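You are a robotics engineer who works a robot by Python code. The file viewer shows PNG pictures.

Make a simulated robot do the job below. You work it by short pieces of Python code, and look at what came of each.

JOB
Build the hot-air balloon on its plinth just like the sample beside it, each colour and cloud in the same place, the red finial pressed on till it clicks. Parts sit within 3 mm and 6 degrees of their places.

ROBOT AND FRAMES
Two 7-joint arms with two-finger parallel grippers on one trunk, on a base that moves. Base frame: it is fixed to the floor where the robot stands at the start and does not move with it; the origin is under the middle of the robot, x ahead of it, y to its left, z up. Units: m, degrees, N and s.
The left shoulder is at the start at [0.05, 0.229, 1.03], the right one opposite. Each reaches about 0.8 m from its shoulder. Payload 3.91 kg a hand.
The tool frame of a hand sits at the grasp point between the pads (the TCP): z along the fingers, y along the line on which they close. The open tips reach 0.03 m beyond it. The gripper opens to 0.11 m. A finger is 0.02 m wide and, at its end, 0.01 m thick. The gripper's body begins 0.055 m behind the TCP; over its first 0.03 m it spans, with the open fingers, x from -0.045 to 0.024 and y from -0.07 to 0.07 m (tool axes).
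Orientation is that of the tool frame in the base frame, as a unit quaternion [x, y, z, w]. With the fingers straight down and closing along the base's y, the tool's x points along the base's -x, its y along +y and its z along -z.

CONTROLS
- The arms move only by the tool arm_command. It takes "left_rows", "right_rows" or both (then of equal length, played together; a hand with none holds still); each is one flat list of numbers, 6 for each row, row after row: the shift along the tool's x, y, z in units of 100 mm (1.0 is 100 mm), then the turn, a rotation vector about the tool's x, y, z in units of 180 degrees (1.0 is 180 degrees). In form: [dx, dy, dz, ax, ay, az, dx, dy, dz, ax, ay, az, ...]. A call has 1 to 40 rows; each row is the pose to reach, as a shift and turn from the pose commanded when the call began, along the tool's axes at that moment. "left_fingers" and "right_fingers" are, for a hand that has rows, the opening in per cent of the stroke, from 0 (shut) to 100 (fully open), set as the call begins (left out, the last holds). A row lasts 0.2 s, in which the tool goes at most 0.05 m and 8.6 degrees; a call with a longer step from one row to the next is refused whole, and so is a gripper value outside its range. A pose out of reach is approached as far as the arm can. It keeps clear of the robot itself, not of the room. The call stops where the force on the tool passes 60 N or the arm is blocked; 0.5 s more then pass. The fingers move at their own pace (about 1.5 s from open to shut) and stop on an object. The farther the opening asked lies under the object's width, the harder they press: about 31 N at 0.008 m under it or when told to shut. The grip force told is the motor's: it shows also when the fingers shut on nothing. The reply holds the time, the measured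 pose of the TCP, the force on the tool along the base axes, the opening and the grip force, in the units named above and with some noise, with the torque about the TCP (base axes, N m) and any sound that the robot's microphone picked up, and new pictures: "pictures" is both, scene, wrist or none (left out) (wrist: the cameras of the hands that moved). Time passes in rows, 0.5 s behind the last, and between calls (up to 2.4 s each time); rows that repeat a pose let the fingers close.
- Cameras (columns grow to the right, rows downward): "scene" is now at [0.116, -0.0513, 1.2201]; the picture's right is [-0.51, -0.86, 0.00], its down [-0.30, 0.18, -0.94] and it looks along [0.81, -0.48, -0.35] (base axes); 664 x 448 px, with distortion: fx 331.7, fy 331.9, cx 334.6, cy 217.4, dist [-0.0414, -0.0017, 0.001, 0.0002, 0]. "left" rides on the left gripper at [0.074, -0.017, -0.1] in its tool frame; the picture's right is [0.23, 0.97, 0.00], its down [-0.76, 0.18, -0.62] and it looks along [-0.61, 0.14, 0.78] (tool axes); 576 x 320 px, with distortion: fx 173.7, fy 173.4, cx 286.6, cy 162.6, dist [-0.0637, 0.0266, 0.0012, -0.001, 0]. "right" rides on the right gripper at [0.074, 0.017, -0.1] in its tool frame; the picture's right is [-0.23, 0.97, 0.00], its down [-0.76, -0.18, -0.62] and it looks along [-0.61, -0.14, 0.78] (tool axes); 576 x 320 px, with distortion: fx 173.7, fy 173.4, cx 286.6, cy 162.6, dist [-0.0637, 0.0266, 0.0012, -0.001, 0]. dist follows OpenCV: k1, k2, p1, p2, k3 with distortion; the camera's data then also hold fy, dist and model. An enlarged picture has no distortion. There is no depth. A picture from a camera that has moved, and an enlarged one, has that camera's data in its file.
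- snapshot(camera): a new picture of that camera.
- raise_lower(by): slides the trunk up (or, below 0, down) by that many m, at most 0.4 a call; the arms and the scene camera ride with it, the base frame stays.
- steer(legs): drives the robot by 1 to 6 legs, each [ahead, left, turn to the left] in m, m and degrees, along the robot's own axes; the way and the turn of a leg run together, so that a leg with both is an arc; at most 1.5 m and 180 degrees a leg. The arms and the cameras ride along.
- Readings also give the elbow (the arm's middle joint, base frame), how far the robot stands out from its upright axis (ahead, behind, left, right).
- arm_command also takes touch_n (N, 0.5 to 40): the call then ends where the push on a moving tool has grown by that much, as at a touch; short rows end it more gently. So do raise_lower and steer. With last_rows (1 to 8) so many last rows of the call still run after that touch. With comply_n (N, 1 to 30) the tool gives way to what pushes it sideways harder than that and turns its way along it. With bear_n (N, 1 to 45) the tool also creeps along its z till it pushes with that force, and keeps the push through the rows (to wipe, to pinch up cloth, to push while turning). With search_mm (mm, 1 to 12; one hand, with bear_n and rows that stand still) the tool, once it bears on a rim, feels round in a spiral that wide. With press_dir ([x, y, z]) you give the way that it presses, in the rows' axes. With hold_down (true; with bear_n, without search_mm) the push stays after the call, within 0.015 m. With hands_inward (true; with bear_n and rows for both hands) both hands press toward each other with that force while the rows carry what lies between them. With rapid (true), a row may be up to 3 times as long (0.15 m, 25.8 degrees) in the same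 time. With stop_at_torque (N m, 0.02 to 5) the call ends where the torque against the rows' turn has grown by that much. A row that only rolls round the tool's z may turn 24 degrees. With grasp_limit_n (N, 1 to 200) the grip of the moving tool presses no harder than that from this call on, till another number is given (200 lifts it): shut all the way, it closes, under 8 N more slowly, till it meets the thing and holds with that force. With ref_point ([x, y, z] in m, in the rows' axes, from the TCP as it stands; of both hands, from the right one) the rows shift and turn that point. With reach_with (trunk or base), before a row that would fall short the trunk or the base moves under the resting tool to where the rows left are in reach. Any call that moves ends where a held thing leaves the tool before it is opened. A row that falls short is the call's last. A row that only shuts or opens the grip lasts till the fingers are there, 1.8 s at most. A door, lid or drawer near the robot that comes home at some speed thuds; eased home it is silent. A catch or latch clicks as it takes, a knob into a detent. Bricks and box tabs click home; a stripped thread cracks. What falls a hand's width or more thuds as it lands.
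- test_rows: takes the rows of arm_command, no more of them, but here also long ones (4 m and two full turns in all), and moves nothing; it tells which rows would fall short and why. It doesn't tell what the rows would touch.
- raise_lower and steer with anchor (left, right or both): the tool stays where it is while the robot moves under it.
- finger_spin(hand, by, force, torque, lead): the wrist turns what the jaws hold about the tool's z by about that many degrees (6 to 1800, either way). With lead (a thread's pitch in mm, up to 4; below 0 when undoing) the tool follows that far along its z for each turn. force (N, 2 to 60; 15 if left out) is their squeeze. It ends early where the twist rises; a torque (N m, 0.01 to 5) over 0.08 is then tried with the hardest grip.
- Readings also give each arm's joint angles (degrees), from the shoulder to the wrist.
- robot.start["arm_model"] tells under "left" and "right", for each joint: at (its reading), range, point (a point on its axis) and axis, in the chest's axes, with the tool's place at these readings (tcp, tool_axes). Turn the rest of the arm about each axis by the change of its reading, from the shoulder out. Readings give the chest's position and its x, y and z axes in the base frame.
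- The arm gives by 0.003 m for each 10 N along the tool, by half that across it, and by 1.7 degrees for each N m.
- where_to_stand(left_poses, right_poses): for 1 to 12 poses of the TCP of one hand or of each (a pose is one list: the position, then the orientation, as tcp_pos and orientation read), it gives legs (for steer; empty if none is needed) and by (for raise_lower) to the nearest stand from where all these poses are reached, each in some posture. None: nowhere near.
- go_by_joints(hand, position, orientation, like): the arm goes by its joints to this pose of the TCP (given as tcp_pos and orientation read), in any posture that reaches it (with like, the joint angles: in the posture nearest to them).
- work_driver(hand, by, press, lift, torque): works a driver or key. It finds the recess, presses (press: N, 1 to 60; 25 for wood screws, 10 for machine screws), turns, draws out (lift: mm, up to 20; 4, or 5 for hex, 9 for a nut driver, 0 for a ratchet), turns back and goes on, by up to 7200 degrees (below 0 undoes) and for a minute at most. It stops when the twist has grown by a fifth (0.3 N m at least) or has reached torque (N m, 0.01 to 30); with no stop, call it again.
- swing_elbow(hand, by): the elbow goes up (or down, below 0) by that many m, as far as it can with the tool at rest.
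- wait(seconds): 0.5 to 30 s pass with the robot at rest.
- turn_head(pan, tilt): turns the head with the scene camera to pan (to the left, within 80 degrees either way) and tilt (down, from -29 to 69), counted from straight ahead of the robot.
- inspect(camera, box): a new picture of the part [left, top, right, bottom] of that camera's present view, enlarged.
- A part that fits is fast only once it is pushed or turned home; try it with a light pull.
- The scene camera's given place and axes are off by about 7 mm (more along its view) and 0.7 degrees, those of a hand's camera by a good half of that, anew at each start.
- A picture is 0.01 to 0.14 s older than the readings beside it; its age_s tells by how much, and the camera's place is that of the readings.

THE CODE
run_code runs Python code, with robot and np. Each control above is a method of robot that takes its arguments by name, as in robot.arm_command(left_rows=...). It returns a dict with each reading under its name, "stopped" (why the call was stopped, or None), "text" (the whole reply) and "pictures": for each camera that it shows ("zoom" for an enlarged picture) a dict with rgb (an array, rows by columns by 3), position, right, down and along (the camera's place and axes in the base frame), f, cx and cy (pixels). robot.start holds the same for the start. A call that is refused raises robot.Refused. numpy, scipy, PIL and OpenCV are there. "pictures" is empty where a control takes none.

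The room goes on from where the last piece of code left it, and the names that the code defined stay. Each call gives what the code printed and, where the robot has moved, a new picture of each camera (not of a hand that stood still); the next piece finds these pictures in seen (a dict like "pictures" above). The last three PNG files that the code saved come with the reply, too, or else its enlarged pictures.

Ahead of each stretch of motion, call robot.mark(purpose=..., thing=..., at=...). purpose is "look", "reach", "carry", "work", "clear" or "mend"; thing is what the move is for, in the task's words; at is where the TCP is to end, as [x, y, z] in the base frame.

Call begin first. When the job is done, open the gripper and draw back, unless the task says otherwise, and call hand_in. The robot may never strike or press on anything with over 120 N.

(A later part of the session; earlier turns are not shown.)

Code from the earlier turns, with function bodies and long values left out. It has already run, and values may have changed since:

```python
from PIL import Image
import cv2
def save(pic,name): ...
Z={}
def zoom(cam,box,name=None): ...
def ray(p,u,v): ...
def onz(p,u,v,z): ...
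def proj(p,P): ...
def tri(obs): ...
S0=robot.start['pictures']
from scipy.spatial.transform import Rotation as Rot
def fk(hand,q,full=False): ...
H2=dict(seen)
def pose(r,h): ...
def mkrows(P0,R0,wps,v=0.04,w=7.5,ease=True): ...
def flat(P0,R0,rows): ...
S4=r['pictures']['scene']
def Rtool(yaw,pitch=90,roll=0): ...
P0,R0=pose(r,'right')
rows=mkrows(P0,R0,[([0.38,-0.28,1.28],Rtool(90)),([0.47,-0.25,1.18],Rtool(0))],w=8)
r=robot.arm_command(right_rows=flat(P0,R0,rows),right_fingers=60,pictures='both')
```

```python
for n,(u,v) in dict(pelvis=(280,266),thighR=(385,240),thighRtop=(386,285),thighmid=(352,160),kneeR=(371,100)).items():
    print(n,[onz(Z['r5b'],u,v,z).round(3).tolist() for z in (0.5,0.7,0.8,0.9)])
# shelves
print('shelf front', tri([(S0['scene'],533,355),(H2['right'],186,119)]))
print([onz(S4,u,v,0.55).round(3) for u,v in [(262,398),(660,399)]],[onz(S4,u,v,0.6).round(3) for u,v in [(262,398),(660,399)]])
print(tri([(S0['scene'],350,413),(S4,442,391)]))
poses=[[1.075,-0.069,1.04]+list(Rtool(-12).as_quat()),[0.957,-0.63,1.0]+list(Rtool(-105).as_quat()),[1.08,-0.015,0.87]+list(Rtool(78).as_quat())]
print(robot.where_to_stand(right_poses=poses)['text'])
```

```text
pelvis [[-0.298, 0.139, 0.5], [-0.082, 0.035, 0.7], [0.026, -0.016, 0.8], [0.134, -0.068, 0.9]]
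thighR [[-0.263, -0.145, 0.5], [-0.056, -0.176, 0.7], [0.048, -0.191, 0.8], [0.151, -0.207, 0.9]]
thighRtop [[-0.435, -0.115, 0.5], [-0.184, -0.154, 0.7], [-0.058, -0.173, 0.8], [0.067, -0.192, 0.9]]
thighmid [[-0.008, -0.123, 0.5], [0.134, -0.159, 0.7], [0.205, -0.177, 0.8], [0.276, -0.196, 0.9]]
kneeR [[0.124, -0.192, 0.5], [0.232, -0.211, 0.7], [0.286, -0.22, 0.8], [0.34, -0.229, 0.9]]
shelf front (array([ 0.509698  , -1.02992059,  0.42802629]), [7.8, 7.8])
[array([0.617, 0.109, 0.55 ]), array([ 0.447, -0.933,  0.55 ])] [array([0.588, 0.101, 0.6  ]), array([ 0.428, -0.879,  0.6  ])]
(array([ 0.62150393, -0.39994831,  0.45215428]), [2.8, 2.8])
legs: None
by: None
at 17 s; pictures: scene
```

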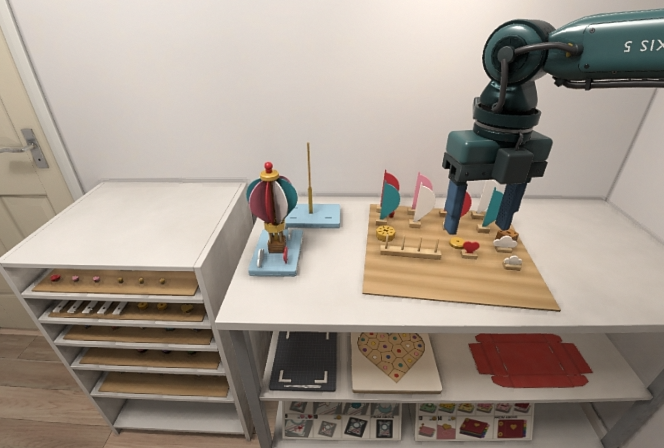

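```python
def leg(r,x,y,h):
    x0,y0,h0=r['robot x, y, heading']; D=np.radians(h-h0); a=np.radians(h0)
    d=np.array([[np.cos(a),np.sin(a)],[-np.sin(a),np.cos(a)]])@np.array([x-x0,y-y0])
    if abs(D)>1e-4:
        s,c=np.sin(D)/D,(1-np.cos(D))/D; d=np.linalg.solve([[s,-c],[c,s]],d)
    return [float(d[0]),float(d[1]),float(h-h0)]
robot.mark(purpose="reach", thing="the table with the balloon kit", at=[0.78,-0.11,1.18])
r=robot.steer(legs=[leg(r,0.27,0.03,13)])
print(r['text']); S6=r['pictures']
```

```text
clock: 19.2
left_tcp_pos: [0.4179, 0.4894, 1.0813]
left_orientation: [-0.108, 0.994, 0.0, 0.0]
left_ft_force: [-0.5, -0.3, 0.2]
left_moment: [0.02, 0.02, -0.01]
left_grip_width: 0.1102
left_finger_force: 0.1
left_joint angles: [101.7, 109.6, -89.6, 134.3, -84.8, 100.9, -154.8]
left_elbow: [0.1261, 0.5308, 1.2119]
right_tcp_pos: [0.786, -0.115, 1.1794]
right_orientation: [0.994, 0.111, -0.001, 0.0]
right_ft_force: [0.0, -1.5, -0.2]
right_moment: [0.01, -0.02, 0.03]
right_grip_width: 0.066
right_finger_force: 0.1
right_joint angles: [-41.6, 140.2, 46.0, 94.1, -55.0, 81.0, 36.7]
right_elbow: [0.5819, -0.3307, 1.4058]
trunk travel left (down, up): [-0.45, 0.053]
robot x, y, heading: [0.2679, 0.0268, 12.4]
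stands out: [0.573, 0.295, 0.586, 0.491]
chest position: [0.272, 0.0276, 1.2297]
chest axes: [[0.9766, 0.2149, -0.0004], [-0.2149, 0.9766, 0.0], [0.0003, 0.0001, 1.0]]
head pan, tilt: [-8.0, 32.1]
at 19 s; pictures: scene, right, left
```

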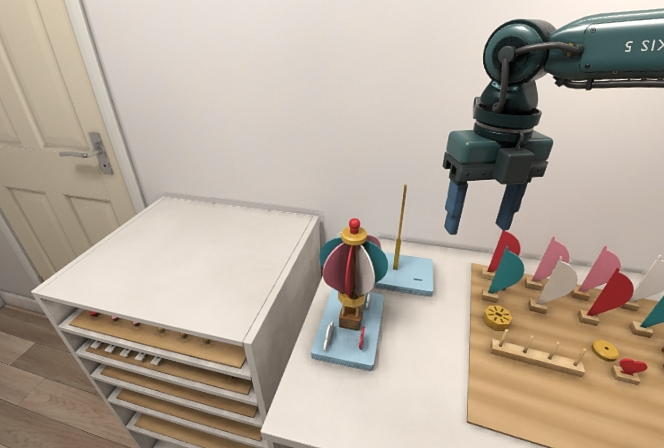

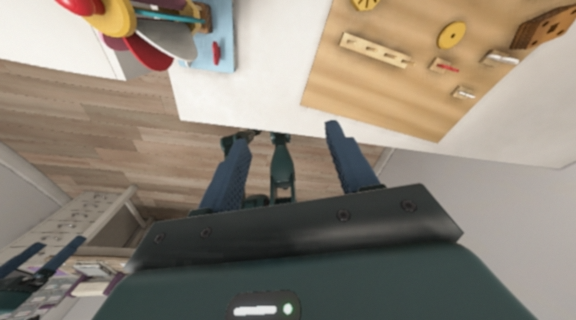

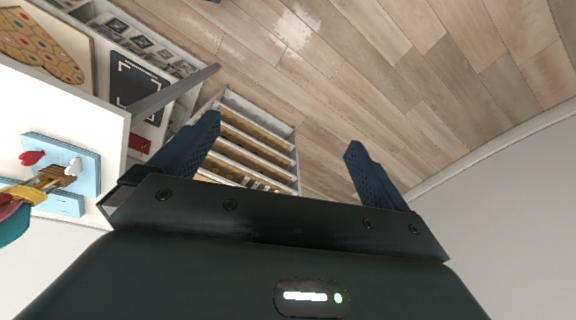

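```python
p=zoom('scene',[305,210,405,310],'s6a')
p=zoom('scene',[300,280,400,375],'s6b')
robot.mark(purpose="look", thing="parts on the tray", at=[0.786,-0.115,1.18])
r=robot.turn_head(pan=-42,tilt=40); S7=r['pictures']['scene']
p=zoom('right',[40,0,250,100],'r6a')
```

```text
at 21 s; pictures: scene, 044_zoom.png, 045_zoom.png, 047_zoom.png
```

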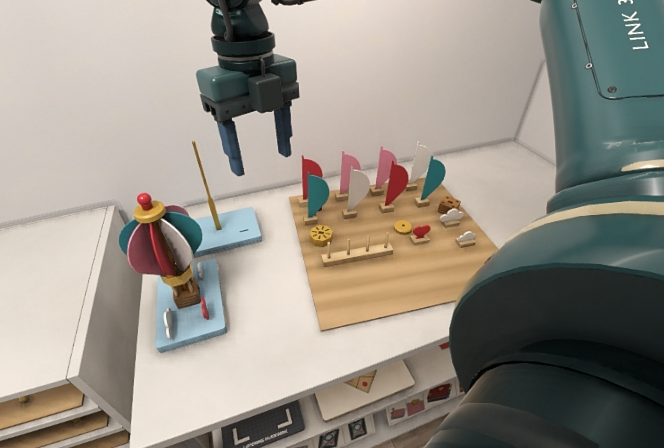

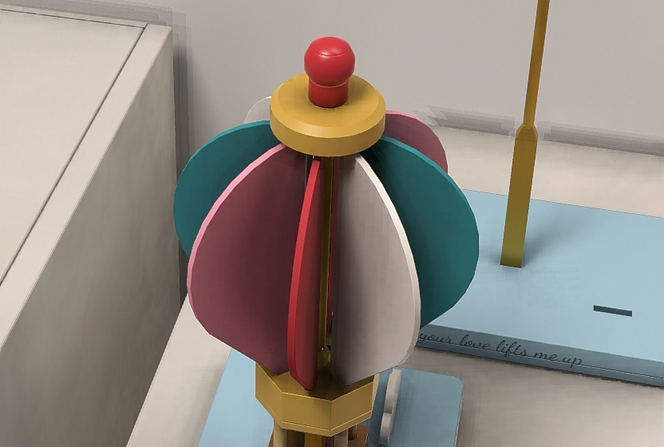

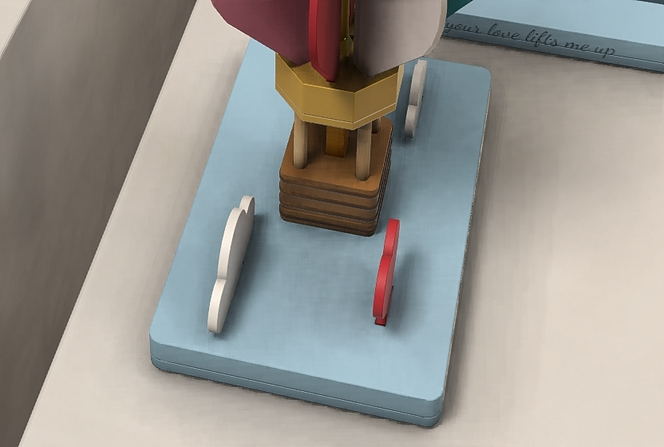

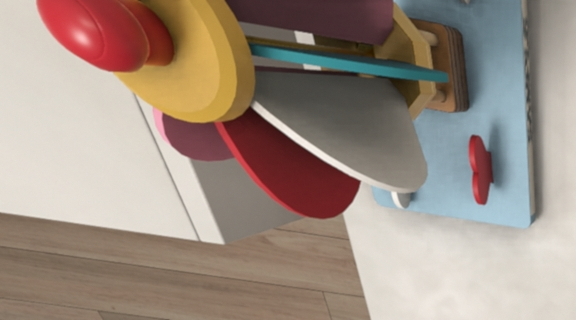

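```python
p=zoom('scene',[290,195,400,270],'s7a')
p=zoom('scene',[385,185,490,255],'s7b')
p=zoom('scene',[290,135,455,235],'s7c')
```

```text
at 21 s; pictures: 049_zoom.png, 050_zoom.png, 051_zoom.png
```

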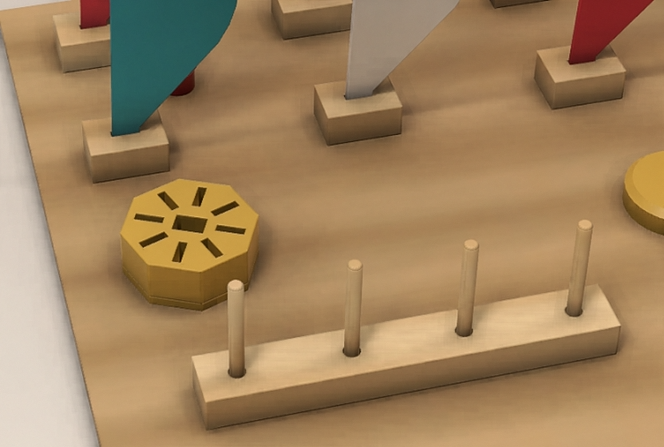

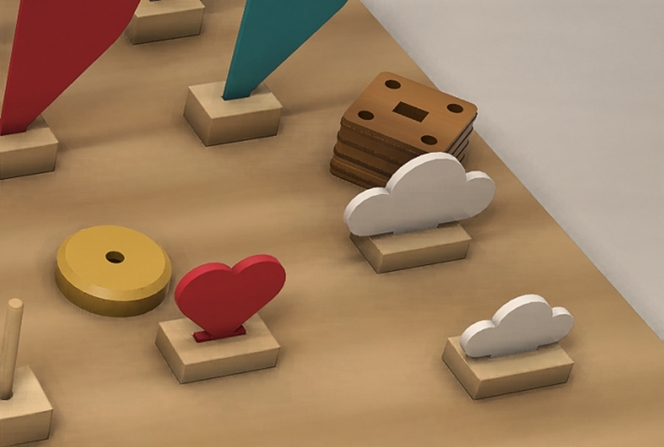

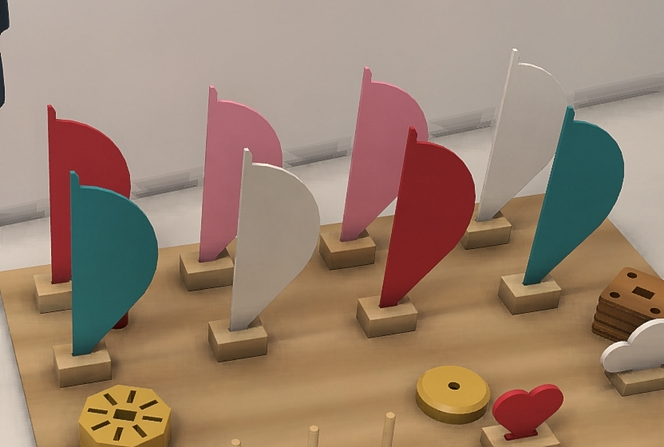

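```python
p=zoom('scene',[160,130,280,262],'s7d')
p=zoom('right',[320,0,450,80],'r6b')
p=zoom('right',[420,0,576,110],'r6c')
```

```text
at 21 s; pictures: 052_zoom.png, 053_zoom.png, 054_zoom.png
```

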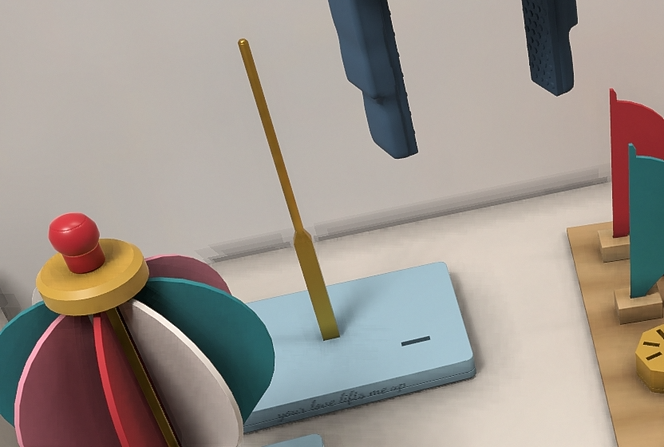

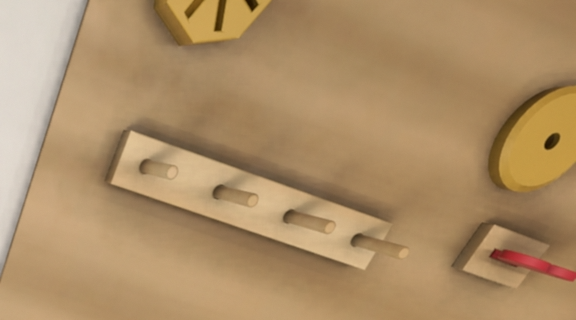

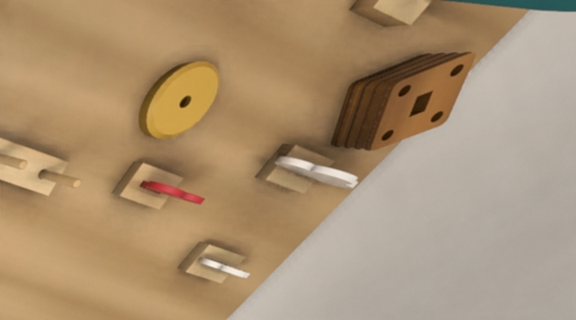

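```python
from scipy.optimize import least_squares
OBS=[]  # (pic name, point name, u, v)
def add(pic,**k):
    for n,(u,v) in k.items(): OBS.append((pic,n,float(u),float(v)))
add('s0b',mfoot=(302,345),slotR=(415,346),slotFL=(182,383),slotBL=(193.5,334))
add('s0a',mfoot=(524,151),slotR=(600,152),slotFL=(442,177),slotBL=(450,144))
add('s4a',mfoot=(380,233),mtop=(372,22),slotR=(431,245),slotFL=(327,246),col=(602,285))
add('s6a',mfoot=(511,266),slotR=(613,311))
add('s7d',mfoot=(332,339),mtop=(243,41),slotR=(415.5,341))
add('s7a',d1=(235,285),d2=(355,264),d3=(471,244),d4=(584,225),col=(189.5,223.5))
add('s4b',d1=(206,310),d2=(281,315),d3=(358,321),d4=(434,327),cap=(523.5,338.5),col=(201,291),P1b=(198,20),P1f=(198,68),P2b=(349,29),P2f=(358,77),P3b=(503,37),P3f=(524,87))
add('r6b',d1=(172,172),d2=(251,199),d3=(329,226),d4=(403,252),cap=(552,141))
add('s0c',cap=(104,285),bas=(413,174),bA=(401,157),bB=(457,172),bD=(369,176))
add('s4c',cap=(192,300),bas=(409,264),bA=(403,248),bB=(440,269),bD=(378,259),P2b=(28,8),P2f=(38,54),P3b=(173,15),P3f=(193,63),P4b=(322,23),P4f=(352,72))
add('s7b',cap=(115,257),bas=(411,111.5),bA=(392,84),bB=(455,108),bC=(428,140),bD=(366,115))
add('s7c',P1b=(50,105),P1f=(74,172),P2b=(213,86),P2f=(247,149),P3b=(367,68),P3f=(412,128),P4b=(514,49),P4f=(570,107),col=(125.5,415),cap=(454,386))
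add('r6c',cap=(185,101),bas=(421,103))
def camof(n): return {'s':'scene','r':'right','l':'left'}[n[0]]
CAL={'scene':np.zeros(6),'right':np.zeros(6),'left':np.zeros(6)}
def corr(p,c,e=None):
    R=np.array([p['right'],p['down'],p['along']],float).T
    U,_,Vt=np.linalg.svd(R);R=U@Vt
    pos=np.array(p['position'],float)+R@c[:3]; R=R@Rot.from_rotvec(c[3:]).as_matrix()
    if e is not None:
        pos=pos+e[:3]; R=Rot.from_rotvec(e[3:]).as_matrix()@R
    q=dict(p); q.update(position=pos,right=R[:,0],down=R[:,1],along=R[:,2]); return q
def vkey(n): return (camof(n),)+tuple(np.round(Z[n]['position'],4))
VE={}
def C(n): return corr(Z[n],CAL[camof(n)],VE.get(vkey(n)))
PT={}
def ba(obs,sig=0.8,pn=0.0005,an=0.001,verbose=True,extra=None):
    names=sorted({o[1] for o in obs}); names=[n for n in names if len({vkey(o[0]) for o in obs if o[1]==n})>1]
    obs=[o for o in obs if o[1] in names]
    views=sorted({vkey(o[0]) for o in obs}); cams=['scene','right','left']
    X0=[tri([(C(o[0]),o[2],o[3]) for o in obs if o[1]==n])[0] for n in names]
    x0=np.concatenate([np.concatenate([CAL[c] for c in cams]),np.zeros(6*len(views)),np.ravel(X0)])
    pics=sorted({o[0] for o in obs}); by={p:[o for o in obs if o[0]==p] for p in pics}
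    nv=18+6*len(views)
    def f(x):
        X=x[nv:].reshape(-1,3); out=[]
        for p in pics:
            i=cams.index(camof(p)); j=views.index(vkey(p))
            q=corr(Z[p],x[6*i:6*i+6],x[18+6*j:24+6*j])
            uv=proj(q,X[[names.index(o[1]) for o in by[p]]])
            out.append(((uv-np.array([o[2:4] for o in by[p]]))/sig).ravel())
        s=np.array([.004,.004,.006,.007,.007,.007])
        out+= [x[:6]/s,x[6:12]/(s*.6),x[12:18]/(s*.6),(x[18:nv].reshape(-1,6)/np.array([pn]*3+[an]*3)).ravel()]
        if extra: out.append(extra(dict(zip(names,X))))
        return np.concatenate(out)
    sol=least_squares(f,x0,x_scale=1e-3,loss='soft_l1',f_scale=2); x=sol.x
    for i,c in enumerate(cams): CAL[c]=x[6*i:6*i+6]
    for j,v in enumerate(views): VE[v]=x[18+6*j:24+6*j]
    for n,X in zip(names,x[nv:].reshape(-1,3)): PT[n]=X
    cov=np.linalg.inv(sol.jac.T@sol.jac); sd=np.sqrt(np.diag(cov))
    if verbose:
        for i,c in enumerate(cams[:2]): print(c,(CAL[c][:3]*1000).round(1),np.degrees(CAL[c][3:]).round(2),'sd',(sd[6*i:6*i+3]*1000).round(1),np.degrees(sd[6*i+3:6*i+6]).round(2))
        for v in views: print(v[0],np.round(v[1:],3),(VE[v][:3]*1000).round(1),np.degrees(VE[v][3:]).round(2))
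        for k,n in enumerate(names):
            e=[np.linalg.norm(proj(C(o[0]),PT[n])[0]-o[2:4]) for o in obs if o[1]==n]
            print(n,PT[n].round(4),(sd[nv+3*k:nv+3*k+3]*1000).round(1),np.round(e,1))
ba(OBS,pn=0.001)
```

```text
scene [-4.6 -1.  -1.5] [ 0.34 -0.4  -0.18] sd [2.5 3.  2.5] [0.17 0.18 0.16]
right [ 2.2 -0.9  0.1] [ 0.01 -0.12  0.  ] sd [2.2 2.2 3. ] [0.23 0.21 0.2 ]
right [ 0.862 -0.115  1.281] [ 0.1 -0.3 -0.1] [ 0. -0. -0.]
scene [ 0.116 -0.051  1.22 ] [-0.   0.   0.4] [ 0.02 -0.02 -0.01]
scene [ 0.125 -0.013  1.399] [0.2 0.1 0.1] [-0.01 -0.01  0.  ]
scene [ 0.38  -0.011  1.387] [-0.2  0.  -0.2] [-0.01  0.01  0.01]
scene [0.397 0.041 1.4  ] [-0.1  0.2 -0.2] [0.01 0.01 0.01]
P1b [ 1.0641 -0.2934  0.9805] [6.3 3.5 4.3] [0.5 0.4]
P1f [ 0.9842 -0.2718  0.9818] [5.2 3.1 4. ] [0.3 0.2]
P2b [ 1.0356 -0.3943  0.9804] [5.4 3.7 3.8] [0.6 0.2 0.7]
P2f [ 0.9588 -0.3732  0.9806] [4.5 3.3 3.6] [0.9 0.8 0.2]
P3b [ 1.0081 -0.4949  0.9804] [4.9 4.  3.6] [0.5 0.7 0.2]
P3f [ 0.9328 -0.475   0.9794] [4.2 3.6 3.4] [0.1 0.3 0.3]
P4b [ 0.9852 -0.599   0.9784] [5.  4.6 3.7] [0.3 0.3]
P4f [ 0.9045 -0.5752  0.9801] [4.2 4.1 3.5] [0.1 0.1]
bA [ 0.8655 -0.6244  0.8582] [3.5 3.9 3.3] [0.4 0.2 0.2]
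bB [ 0.8399 -0.6359  0.8575] [3.4 3.9 3.2] [0.4 1.1 0.3]
bD [ 0.8544 -0.599   0.8581] [3.4 3.7 3.2] [0.3 0.6 0.3]
bas [ 0.8475 -0.6178  0.8576] [3.2 3.8 3.2] [0.4 0.3 0.4 0.2]
cap [ 0.849  -0.4641  0.8396] [3.  3.1 3.1] [0.3 0.6 0.5 0.7 0.2 0.3 0.3]
col [ 0.9176 -0.2666  0.8481] [3.8 2.9 4. ] [1.1 0.4 1.  0.4]
d1 [ 0.8394 -0.246   0.8892] [2.7 2.4 3.1] [0.2 0.7 0.7]
d2 [ 0.8278 -0.2894  0.8891] [2.7 2.5 3. ] [0.9 0.2 1.1]
d3 [ 0.8161 -0.333   0.8889] [2.7 2.6 3. ] [0.3 0.8 0.5]
d4 [ 0.8043 -0.3762  0.8887] [2.7 2.7 2.9] [0.6 0.7 0.3]
mfoot [ 1.0541 -0.0522  0.8432] [4.2 2.7 3.9] [0.3 0.1 0.3 0.3 0.4]
mtop [ 1.0517 -0.0529  1.084 ] [10.3  2.7  5.4] [0.6 0.4]
slotFL [1.0388 0.0065 0.8409] [7.3 2.7 4.7] [0.1 0.2 0. ]
slotR [ 1.0216 -0.1056  0.8429] [3.9 2.6 3.7] [0.5 0.2 0.8 0.2 0.2]
at 21 s; pictures: none, as the robot has not moved
```

```python
def onplane(p,u,v,P,n):
    o,d=ray(p,u,v); n=np.array(n,float); return o+d*((np.array(P)-o)@n)/(d@n)
def dirv(a): return np.array([np.cos(np.radians(a)),np.sin(np.radians(a)),0])
UP=np.array([0,0,1.])
def rect(n,P,ex,ey,xr,yr,mm=8,name='rect.png',grid=10,src=None):
    """rectified view of the plane through P; ex right, ey up; ranges in mm"""
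    p=src if src is not None else C(n)
    xs=np.arange(xr[0],xr[1],1/mm); ys=np.arange(yr[1],yr[0],-1/mm)
    X,Y=np.meshgrid(xs,ys); W=np.array(P)+X[...,None]*1e-3*np.array(ex)+Y[...,None]*1e-3*np.array(ey)
    Q=(W-p['position'])@np.array([p['right'],p['down'],p['along']]).T
    if p.get('dist') is not None and np.any(p['dist']):
        uv=proj(p,W.reshape(-1,3)).reshape(X.shape+(2,)); u,v=uv[...,0],uv[...,1]
    else:
        u=p['f']*Q[...,0]/Q[...,2]+p['cx']; v=p.get('fy',p['f'])*Q[...,1]/Q[...,2]+p['cy']
    im=cv2.remap(p['rgb'],u.astype(np.float32),v.astype(np.float32),cv2.INTER_CUBIC).copy()
    if grid:
        ov=im.copy()
        for g in np.arange(np.ceil(xr[0]/grid)*grid,xr[1],grid):
            c=int(round((g-xr[0])*mm)); cv2.line(ov,(c,0),(c,im.shape[0]),(0,255,0) if g else (0,0,255),1); cv2.putText(im,'%g'%g,(c+2,10),0,0.35,(0,0,0),1);cv2.putText(ov,'%g'%g,(c+2,10),0,0.35,(0,0,0),1)
        for g in np.arange(np.ceil(yr[0]/grid)*grid,yr[1],grid):
            c=int(round((yr[1]-g)*mm)); cv2.line(ov,(0,c),(im.shape[1],c),(0,255,0) if g else (0,0,255),1); cv2.putText(im,'%g'%g,(2,c-2),0,0.35,(0,0,0),1);cv2.putText(ov,'%g'%g,(2,c-2),0,0.35,(0,0,0),1)
        im=cv2.addWeighted(im,0.6,ov,0.4,0)
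    if name: Image.fromarray(im).save(name)
    return im
def hcat(ims,name):
    h=max(i.shape[0] for i in ims)
    Image.fromarray(np.hstack([np.pad(i,((0,h-i.shape[0]),(0,6),(0,0))) for i in ims])).save(name)
d=PT['d4']-PT['d1']; print(np.degrees(np.arctan2(d[1],d[0])), np.linalg.norm(d)/3)
TY=-15.0
a=rect('s7c',PT['P3f']*[1,1,0]+[0,0,0.829],dirv(TY-90),UP,(-25,75),(-10,165),mm=5,name=None)
b=rect('s7a',PT['d2']*[1,1,0]+[0,0,0.829],dirv(TY-90),UP,(-20,20),(-10,70),mm=10,name=None)
hcat([a,b],'a.png')
a=rect('s7a',PT['col'],dirv(-90),dirv(0),(-35,35),(-35,35),mm=9,name=None,grid=5)
b=rect('s7b',PT['bas'],dirv(24.2-90),dirv(24.2),(-35,35),(-35,35),mm=9,name=None,grid=5)
hcat([a,b],'b.png')
a=rect('s0b',PT['mfoot'],dirv(-101),dirv(-11),(-110,110),(-60,70),mm=4,name=None)
b=rect('s4a',PT['mfoot'],dirv(-101),UP,(-20,20),(-10,255),mm=4,name=None)
hcat([a,b],'c.png')
```

```text
-105.07442780677046 0.044933042412425524
at 21 s; pictures: a.png, b.png, c.png
```

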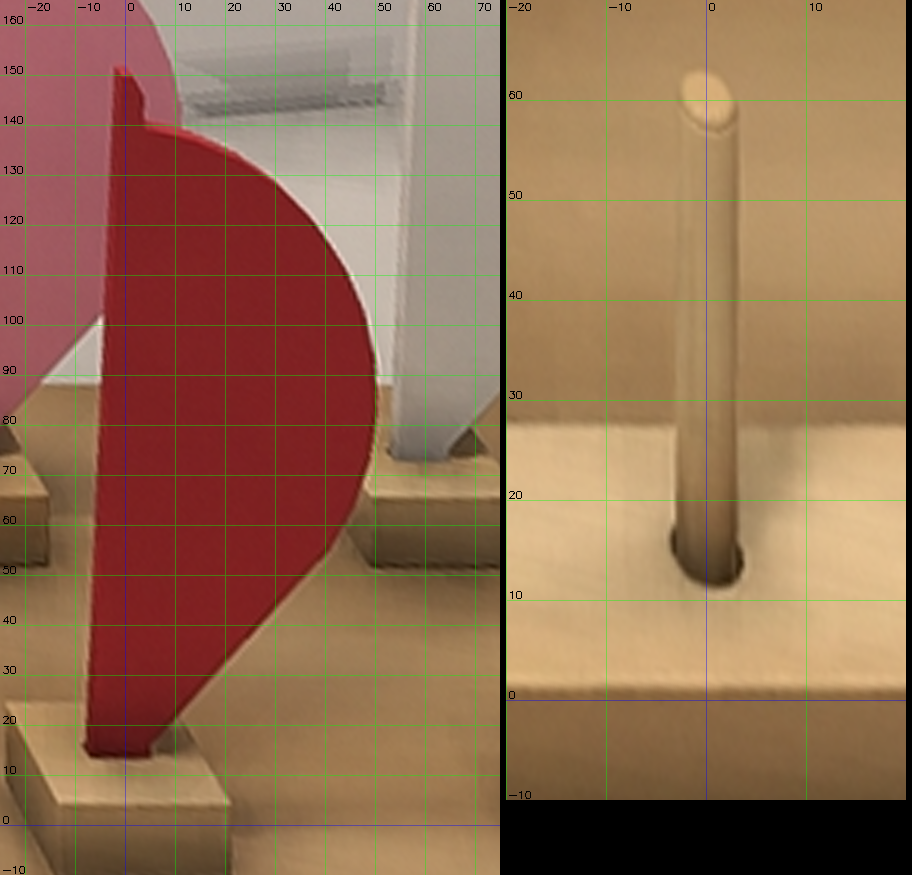

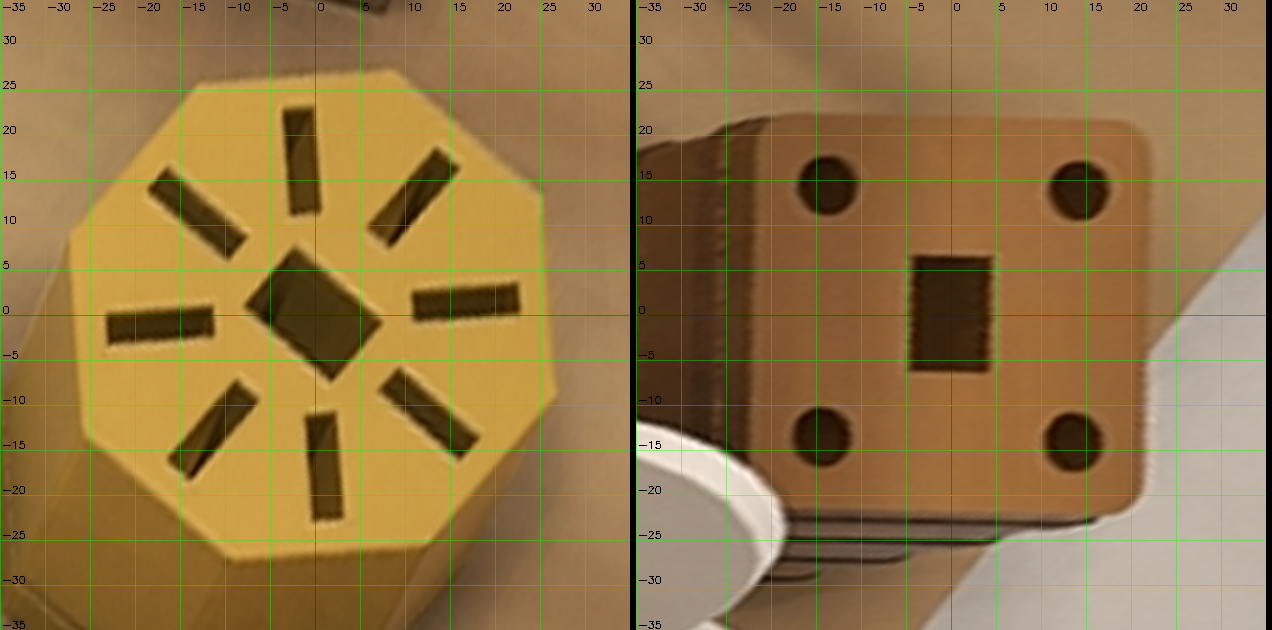

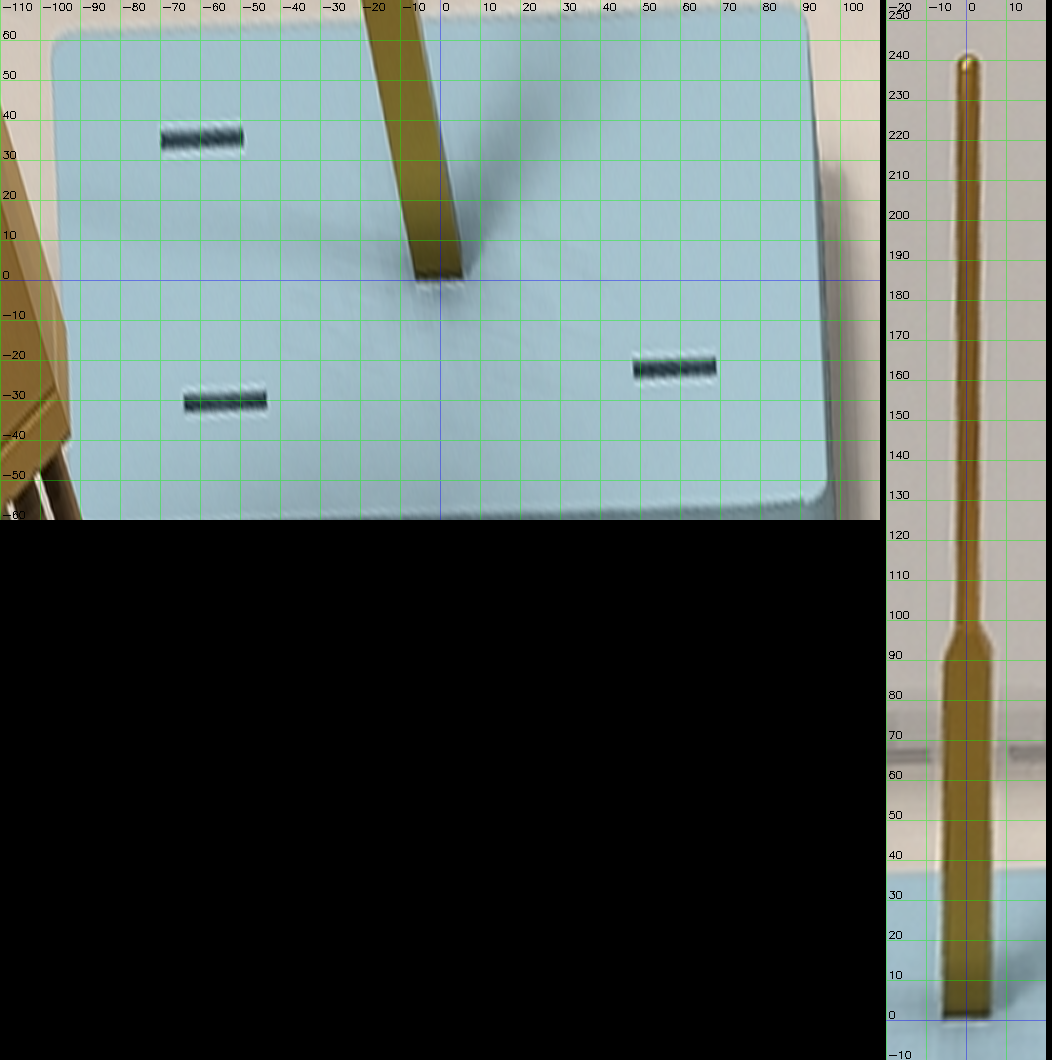

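```python
add('s4a',sfin=(254,90)); add('s6a',sfin=(329,61))
X,e=tri([(C('s4a'),254,91),(C('s6a'),329,61),(C('s7d'),73,234),(C('r6a'),92,22)]); print(X,e)
SM=np.array([X[0],X[1],0.843])
a=rect('s0a',SM,dirv(-97),UP,(-70,70),(-25,190),mm=4,name=None)
b=rect('s4a',SM,dirv(-97),UP,(-70,70),(-25,270),mm=4,name=None)
hcat([a,b],'a.png')
print('heart',tri([(C('s0c'),192,251),(C('s7b'),232,266),(C('s4c'),250,306)]))
print('cloudL',tri([(C('s0c'),412,182),(C('s7b'),437,154),(C('s4c'),402,280)]))
print('cloudS',tri([(C('s0c'),483,278),(C('s7b'),528,296),(C('s4c'),433,363)]))
print('fin',onz(C('s4b'),225,227,0.829),onz(C('s7a'),181,86,0.829),onz(C('s4a'),618,241,0.829))
```

```text
[0.8801859  0.05316893 1.08962443] [0.6, 0.4, 0.3, 0.9]
heart (array([ 0.7947912 , -0.47136268,  0.87327699]), [0.5, 0.1, 0.5])
cloudL (array([ 0.80430475, -0.58267838,  0.87668061]), [0.9, 1.4, 1.8])
cloudS (array([ 0.73317986, -0.56275292,  0.86558002]), [1.1, 0.9, 1.8])
fin [ 1.02659592 -0.31610252  0.829     ] [ 1.0214997 -0.3150223  0.829    ] [ 1.02605248 -0.31537172  0.829     ]
at 21 s; pictures: a.png
```

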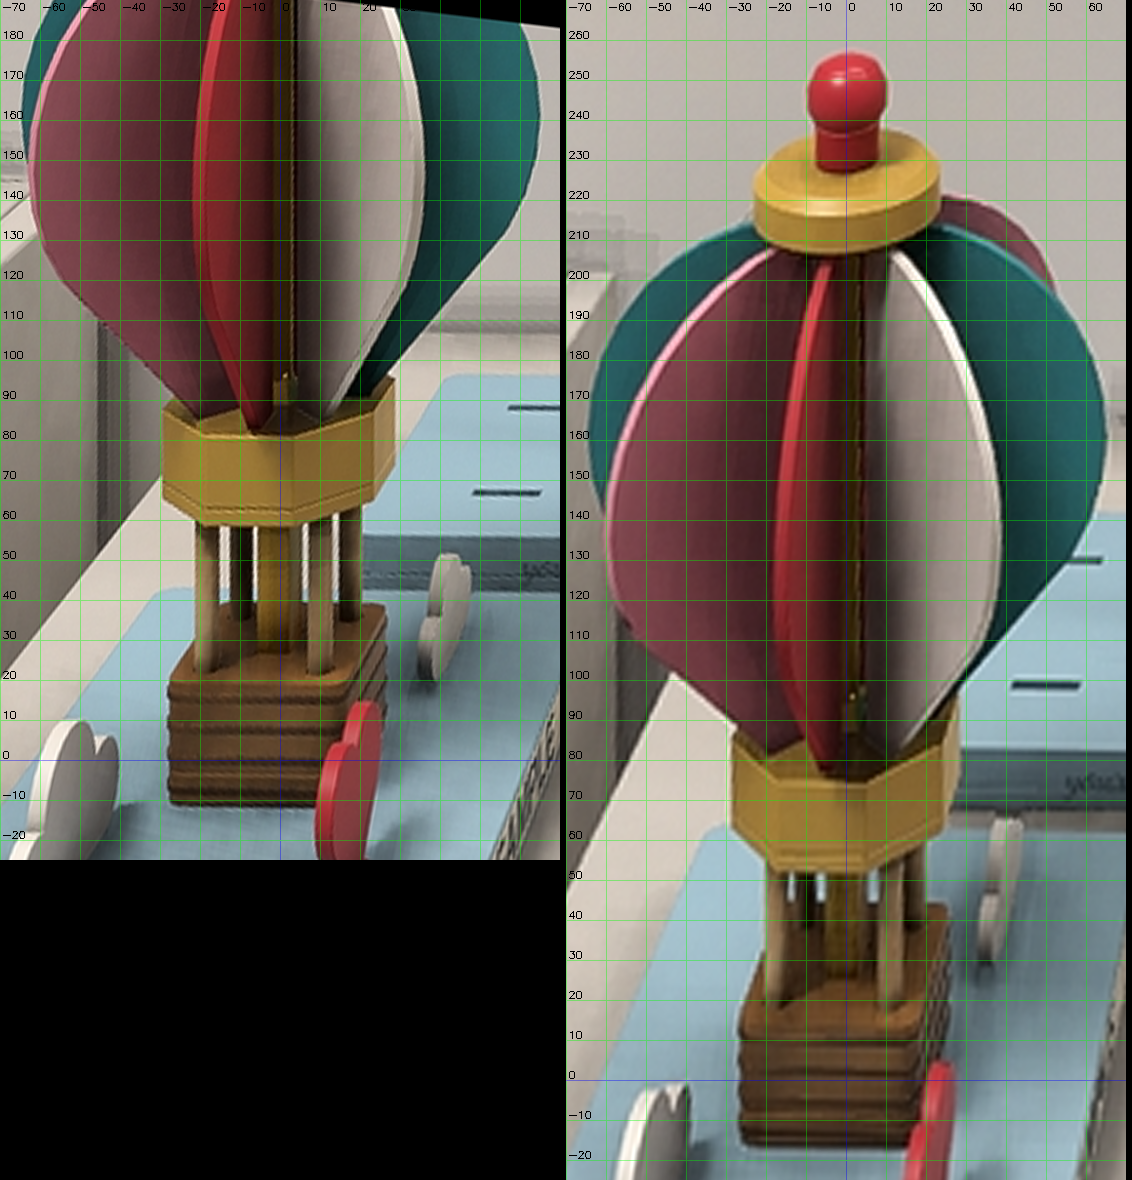

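```python
Z['s7']=S7; Z['r6']=S6['right']; Z['s4']=S4
print([onz(C('r6'),u,v,0.825).round(3) for u,v in [(180,120),(400,147)]], [onz(C('s4'),u,v,0.825).round(3) for u,v in [(215,322),(500,325)]])
robot.mark(purpose="reach", thing="stance at the table for the clouds and heart", at=[0.95,0.05,1.18])
r=robot.steer(legs=[leg(r,0.418,0.112,21)])
print(r['text']); S8=r['pictures']
```

```text
Traceback (most recent call last):
  File "code26", line 2, in <module>
    Z['s7']=S7; Z['r6']=S6['right']; Z['s4']=S4
                        ~~^^^^^^^^^
KeyError: 'right'
at 21 s; pictures: none, as the robot has not moved
```

```python
Z['s7']=S7; Z['s4']=S4; Z['r6']=robot.snapshot(camera='right')['pictures']['right']
e1=[onz(C('r6'),u,v,0.825).round(3) for u,v in [(180,120),(400,147)]]; print(e1,[onz(C('s4'),u,v,0.825).round(3) for u,v in [(215,322),(500,325)]])
xe=np.interp(0.0,[e1[1][1],e1[0][1]],[e1[1][0],e1[0][0]]); print('edge at y=0',xe)
assert xe>0.612
robot.mark(purpose="reach", thing="stance at the table for the clouds and heart", at=[0.95,0.05,1.18])
r=robot.steer(legs=[leg(r,0.418,0.112,21)])
print(r['text']); S8=r['pictures']
```

```text
[array([0.655, 0.191, 0.825]), array([ 0.56 , -0.477,  0.825])] [array([0.649, 0.188, 0.825]), array([ 0.557, -0.429,  0.825])]
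edge at y=0 0.6278368263473054
clock: 26.3
left_tcp_pos: [0.4695, 0.5575, 1.0818]
left_orientation: [-0.159, 0.987, 0.0, 0.0]
left_ft_force: [-0.5, -0.7, 1.1]
left_moment: [0.03, -0.01, 0.01]
left_grip_width: 0.1102
left_finger_force: 0.1
left_joint angles: [101.7, 109.6, -89.6, 134.3, -84.8, 100.9, -154.8]
left_elbow: [0.1767, 0.5736, 1.2134]
right_tcp_pos: [0.8996, -0.0054, 1.1799]
right_orientation: [0.987, 0.162, -0.002, 0.0]
right_ft_force: [-0.4, -0.5, 0.1]
right_moment: [0.0, 0.01, 0.0]
right_grip_width: 0.066
right_finger_force: 0.1
right_joint angles: [-41.6, 140.2, 46.0, 94.1, -55.0, 81.0, 36.7]
right_elbow: [0.7134, -0.2445, 1.4068]
trunk travel left (down, up): [-0.45, 0.053]
robot x, y, heading: [0.3723, 0.0853, 18.0]
stands out: [0.573, 0.295, 0.586, 0.491]
chest position: [0.3733, 0.0824, 1.2302]
chest axes: [[0.9494, 0.314, 0.0], [-0.314, 0.9494, 0.0], [0.0, 0.0, 1.0]]
head pan, tilt: [-41.9, 40.0]
stops so far: 1
stopped in leg 1: the robot was blocked (the scanner: something stands in the base's way); the commanded pose is now the measured one
at 26 s; pictures: scene, right, left
```

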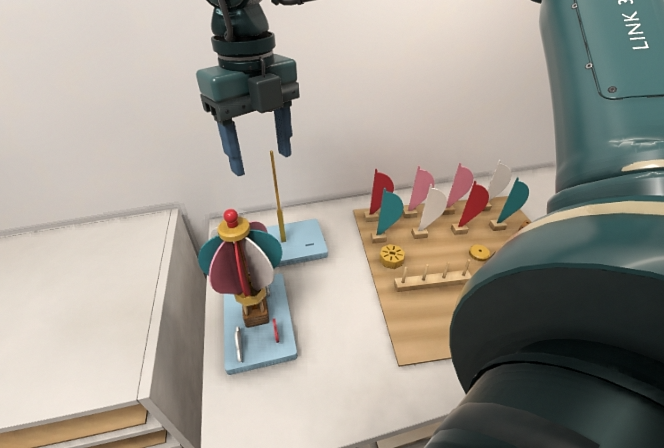

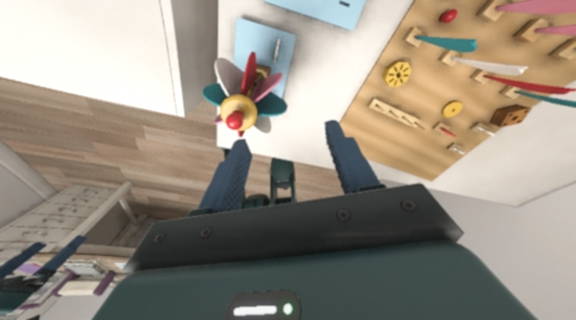

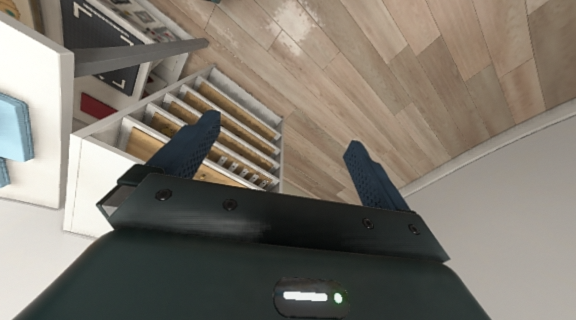

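```python
Z['r8']=seen['right']; Z['s8']=S8['scene']
p=zoom('right',[190,10,310,150],'r8a')
p=zoom('right',[350,0,480,130],'r8b')
p=zoom('right',[250,110,330,215],'r8c')
for P,yaw,pit in [([1.10,0.0,0.885],80,100),([1.087,-0.058,1.06],-9,90),([1.2,-0.058,1.06],-9,90),([1.3,-0.058,1.06],-9,90),([0.978,-0.617,0.97],-105,90),([1.0,-0.4,0.97],-105,90),([1.15,-0.4,0.97],-105,90)]:
    t=robot.where_to_stand(right_poses=[P+[float(x) for x in Rtool(yaw,pit).as_quat()]]); print(P,t['text'].replace('\n',' | '))
```

```text
[1.1, 0.0, 0.885] legs: [[0.0, 0.075, 0.0], [0.0, 0.0, 30.0]] | by: -0.1
[1.087, -0.058, 1.06] legs: [[0.0, 0.075, 0.0], [0.0, 0.0, 30.0]] | by: 0.0
[1.2, -0.058, 1.06] legs: None | by: None
[1.3, -0.058, 1.06] legs: None | by: None
[0.978, -0.617, 0.97] legs: [[-0.225, -0.375, 0.0], [0.0, 0.0, 30.0]] | by: 0.0
[1.0, -0.4, 0.97] legs: [[-0.15, -0.225, 0.0], [0.0, 0.0, 30.0]] | by: 0.0
[1.15, -0.4, 0.97] legs: None | by: None
at 26 s; pictures: scene, 058_zoom.png, 059_zoom.png, 060_zoom.png
```

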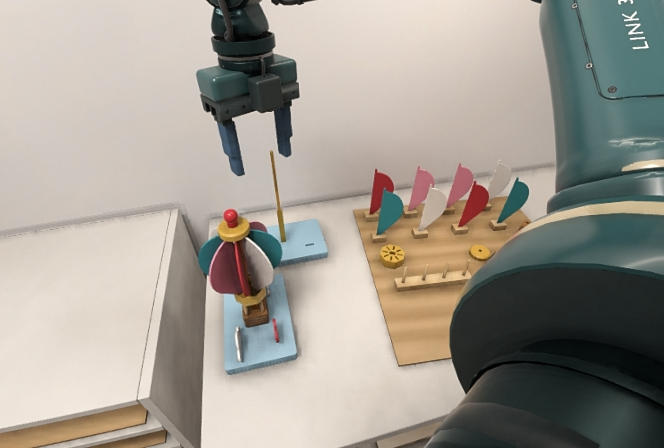

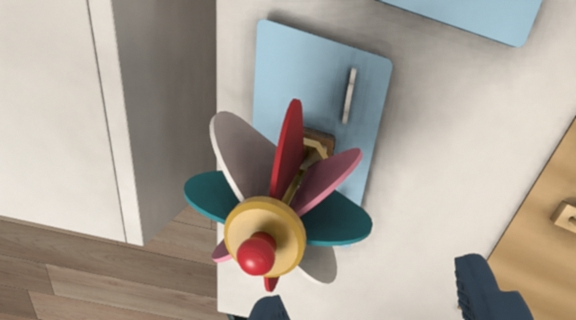

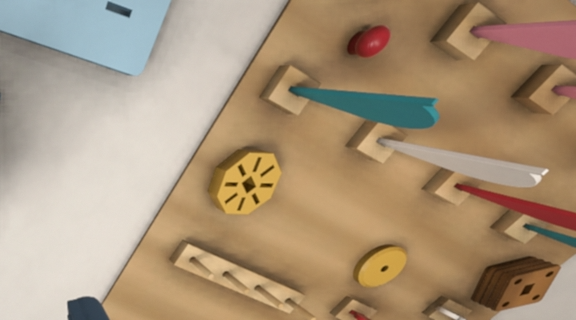

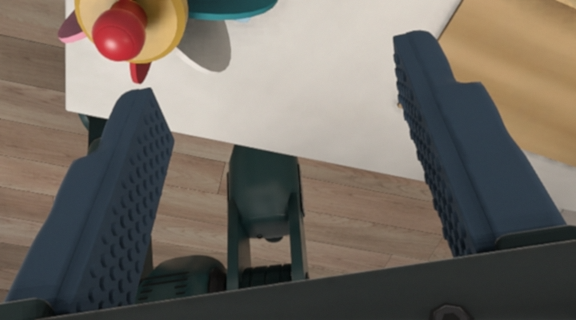

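```python
def endstand(r,legs):
    x,y,h=r['robot x, y, heading']
    for a,l,t in legs:
        c,s=np.cos(np.radians(h)),np.sin(np.radians(h)); x+=c*a-s*l; y+=s*a+c*l; h+=t
    return x,y,h
def edged(x,y): return (0.6278+0.142*y-x)*0.99
def shoulder(x,y,h):
    c,s=np.cos(np.radians(h)),np.sin(np.radians(h)); return x+c*0.05+s*0.229,y+s*0.05-c*0.229
for y in (-0.05,-0.3):
  for dep in (0.44,0.47,0.49,0.51,0.53,0.55):
    P=[0.6278+0.142*y+dep,y,1.04]
    t=robot.where_to_stand(right_poses=[P+[float(x) for x in Rtool(-60,90).as_quat()]])
    if t['legs'] is None: print(y,dep,None); continue
    e=endstand(r,t['legs']); sh=shoulder(*e)
    print(y,dep,np.round(e,3),'centre',round(edged(*e[:2]),3),'shoulder',round(edged(*sh),3),'dist',round(np.hypot(sh[0]-P[0],sh[1]-P[1]),3),t['by'])
```

```text
-0.05 0.44 [ 0.349  0.157 48.   ] centre 0.298 shoulder 0.08 dist 0.516 0.0
-0.05 0.47 [ 0.349  0.157 48.   ] centre 0.298 shoulder 0.08 dist 0.546 0.0
-0.05 0.49 [ 0.349  0.157 48.   ] centre 0.298 shoulder 0.08 dist 0.565 0.0
-0.05 0.51 [ 3.24e-01 -9.00e-03  7.80e+01] centre 0.299 shoulder 0.067 dist 0.574 0.0
-0.05 0.53 None
-0.05 0.55 None
-0.3 0.44 [ 3.24e-01 -9.00e-03  4.80e+01] centre 0.299 shoulder 0.081 dist 0.527 0.0
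-0.3 0.47 [ 3.24e-01 -9.00e-03  4.80e+01] centre 0.299 shoulder 0.081 dist 0.556 0.0
-0.3 0.49 [ 3.24e-01 -9.00e-03  4.80e+01] centre 0.299 shoulder 0.081 dist 0.575 0.0
-0.3 0.51 [ 0.299 -0.175 78.   ] centre 0.301 shoulder 0.069 dist 0.576 0.0
-0.3 0.53 None
-0.3 0.55 None
at 26 s; pictures: scene
```

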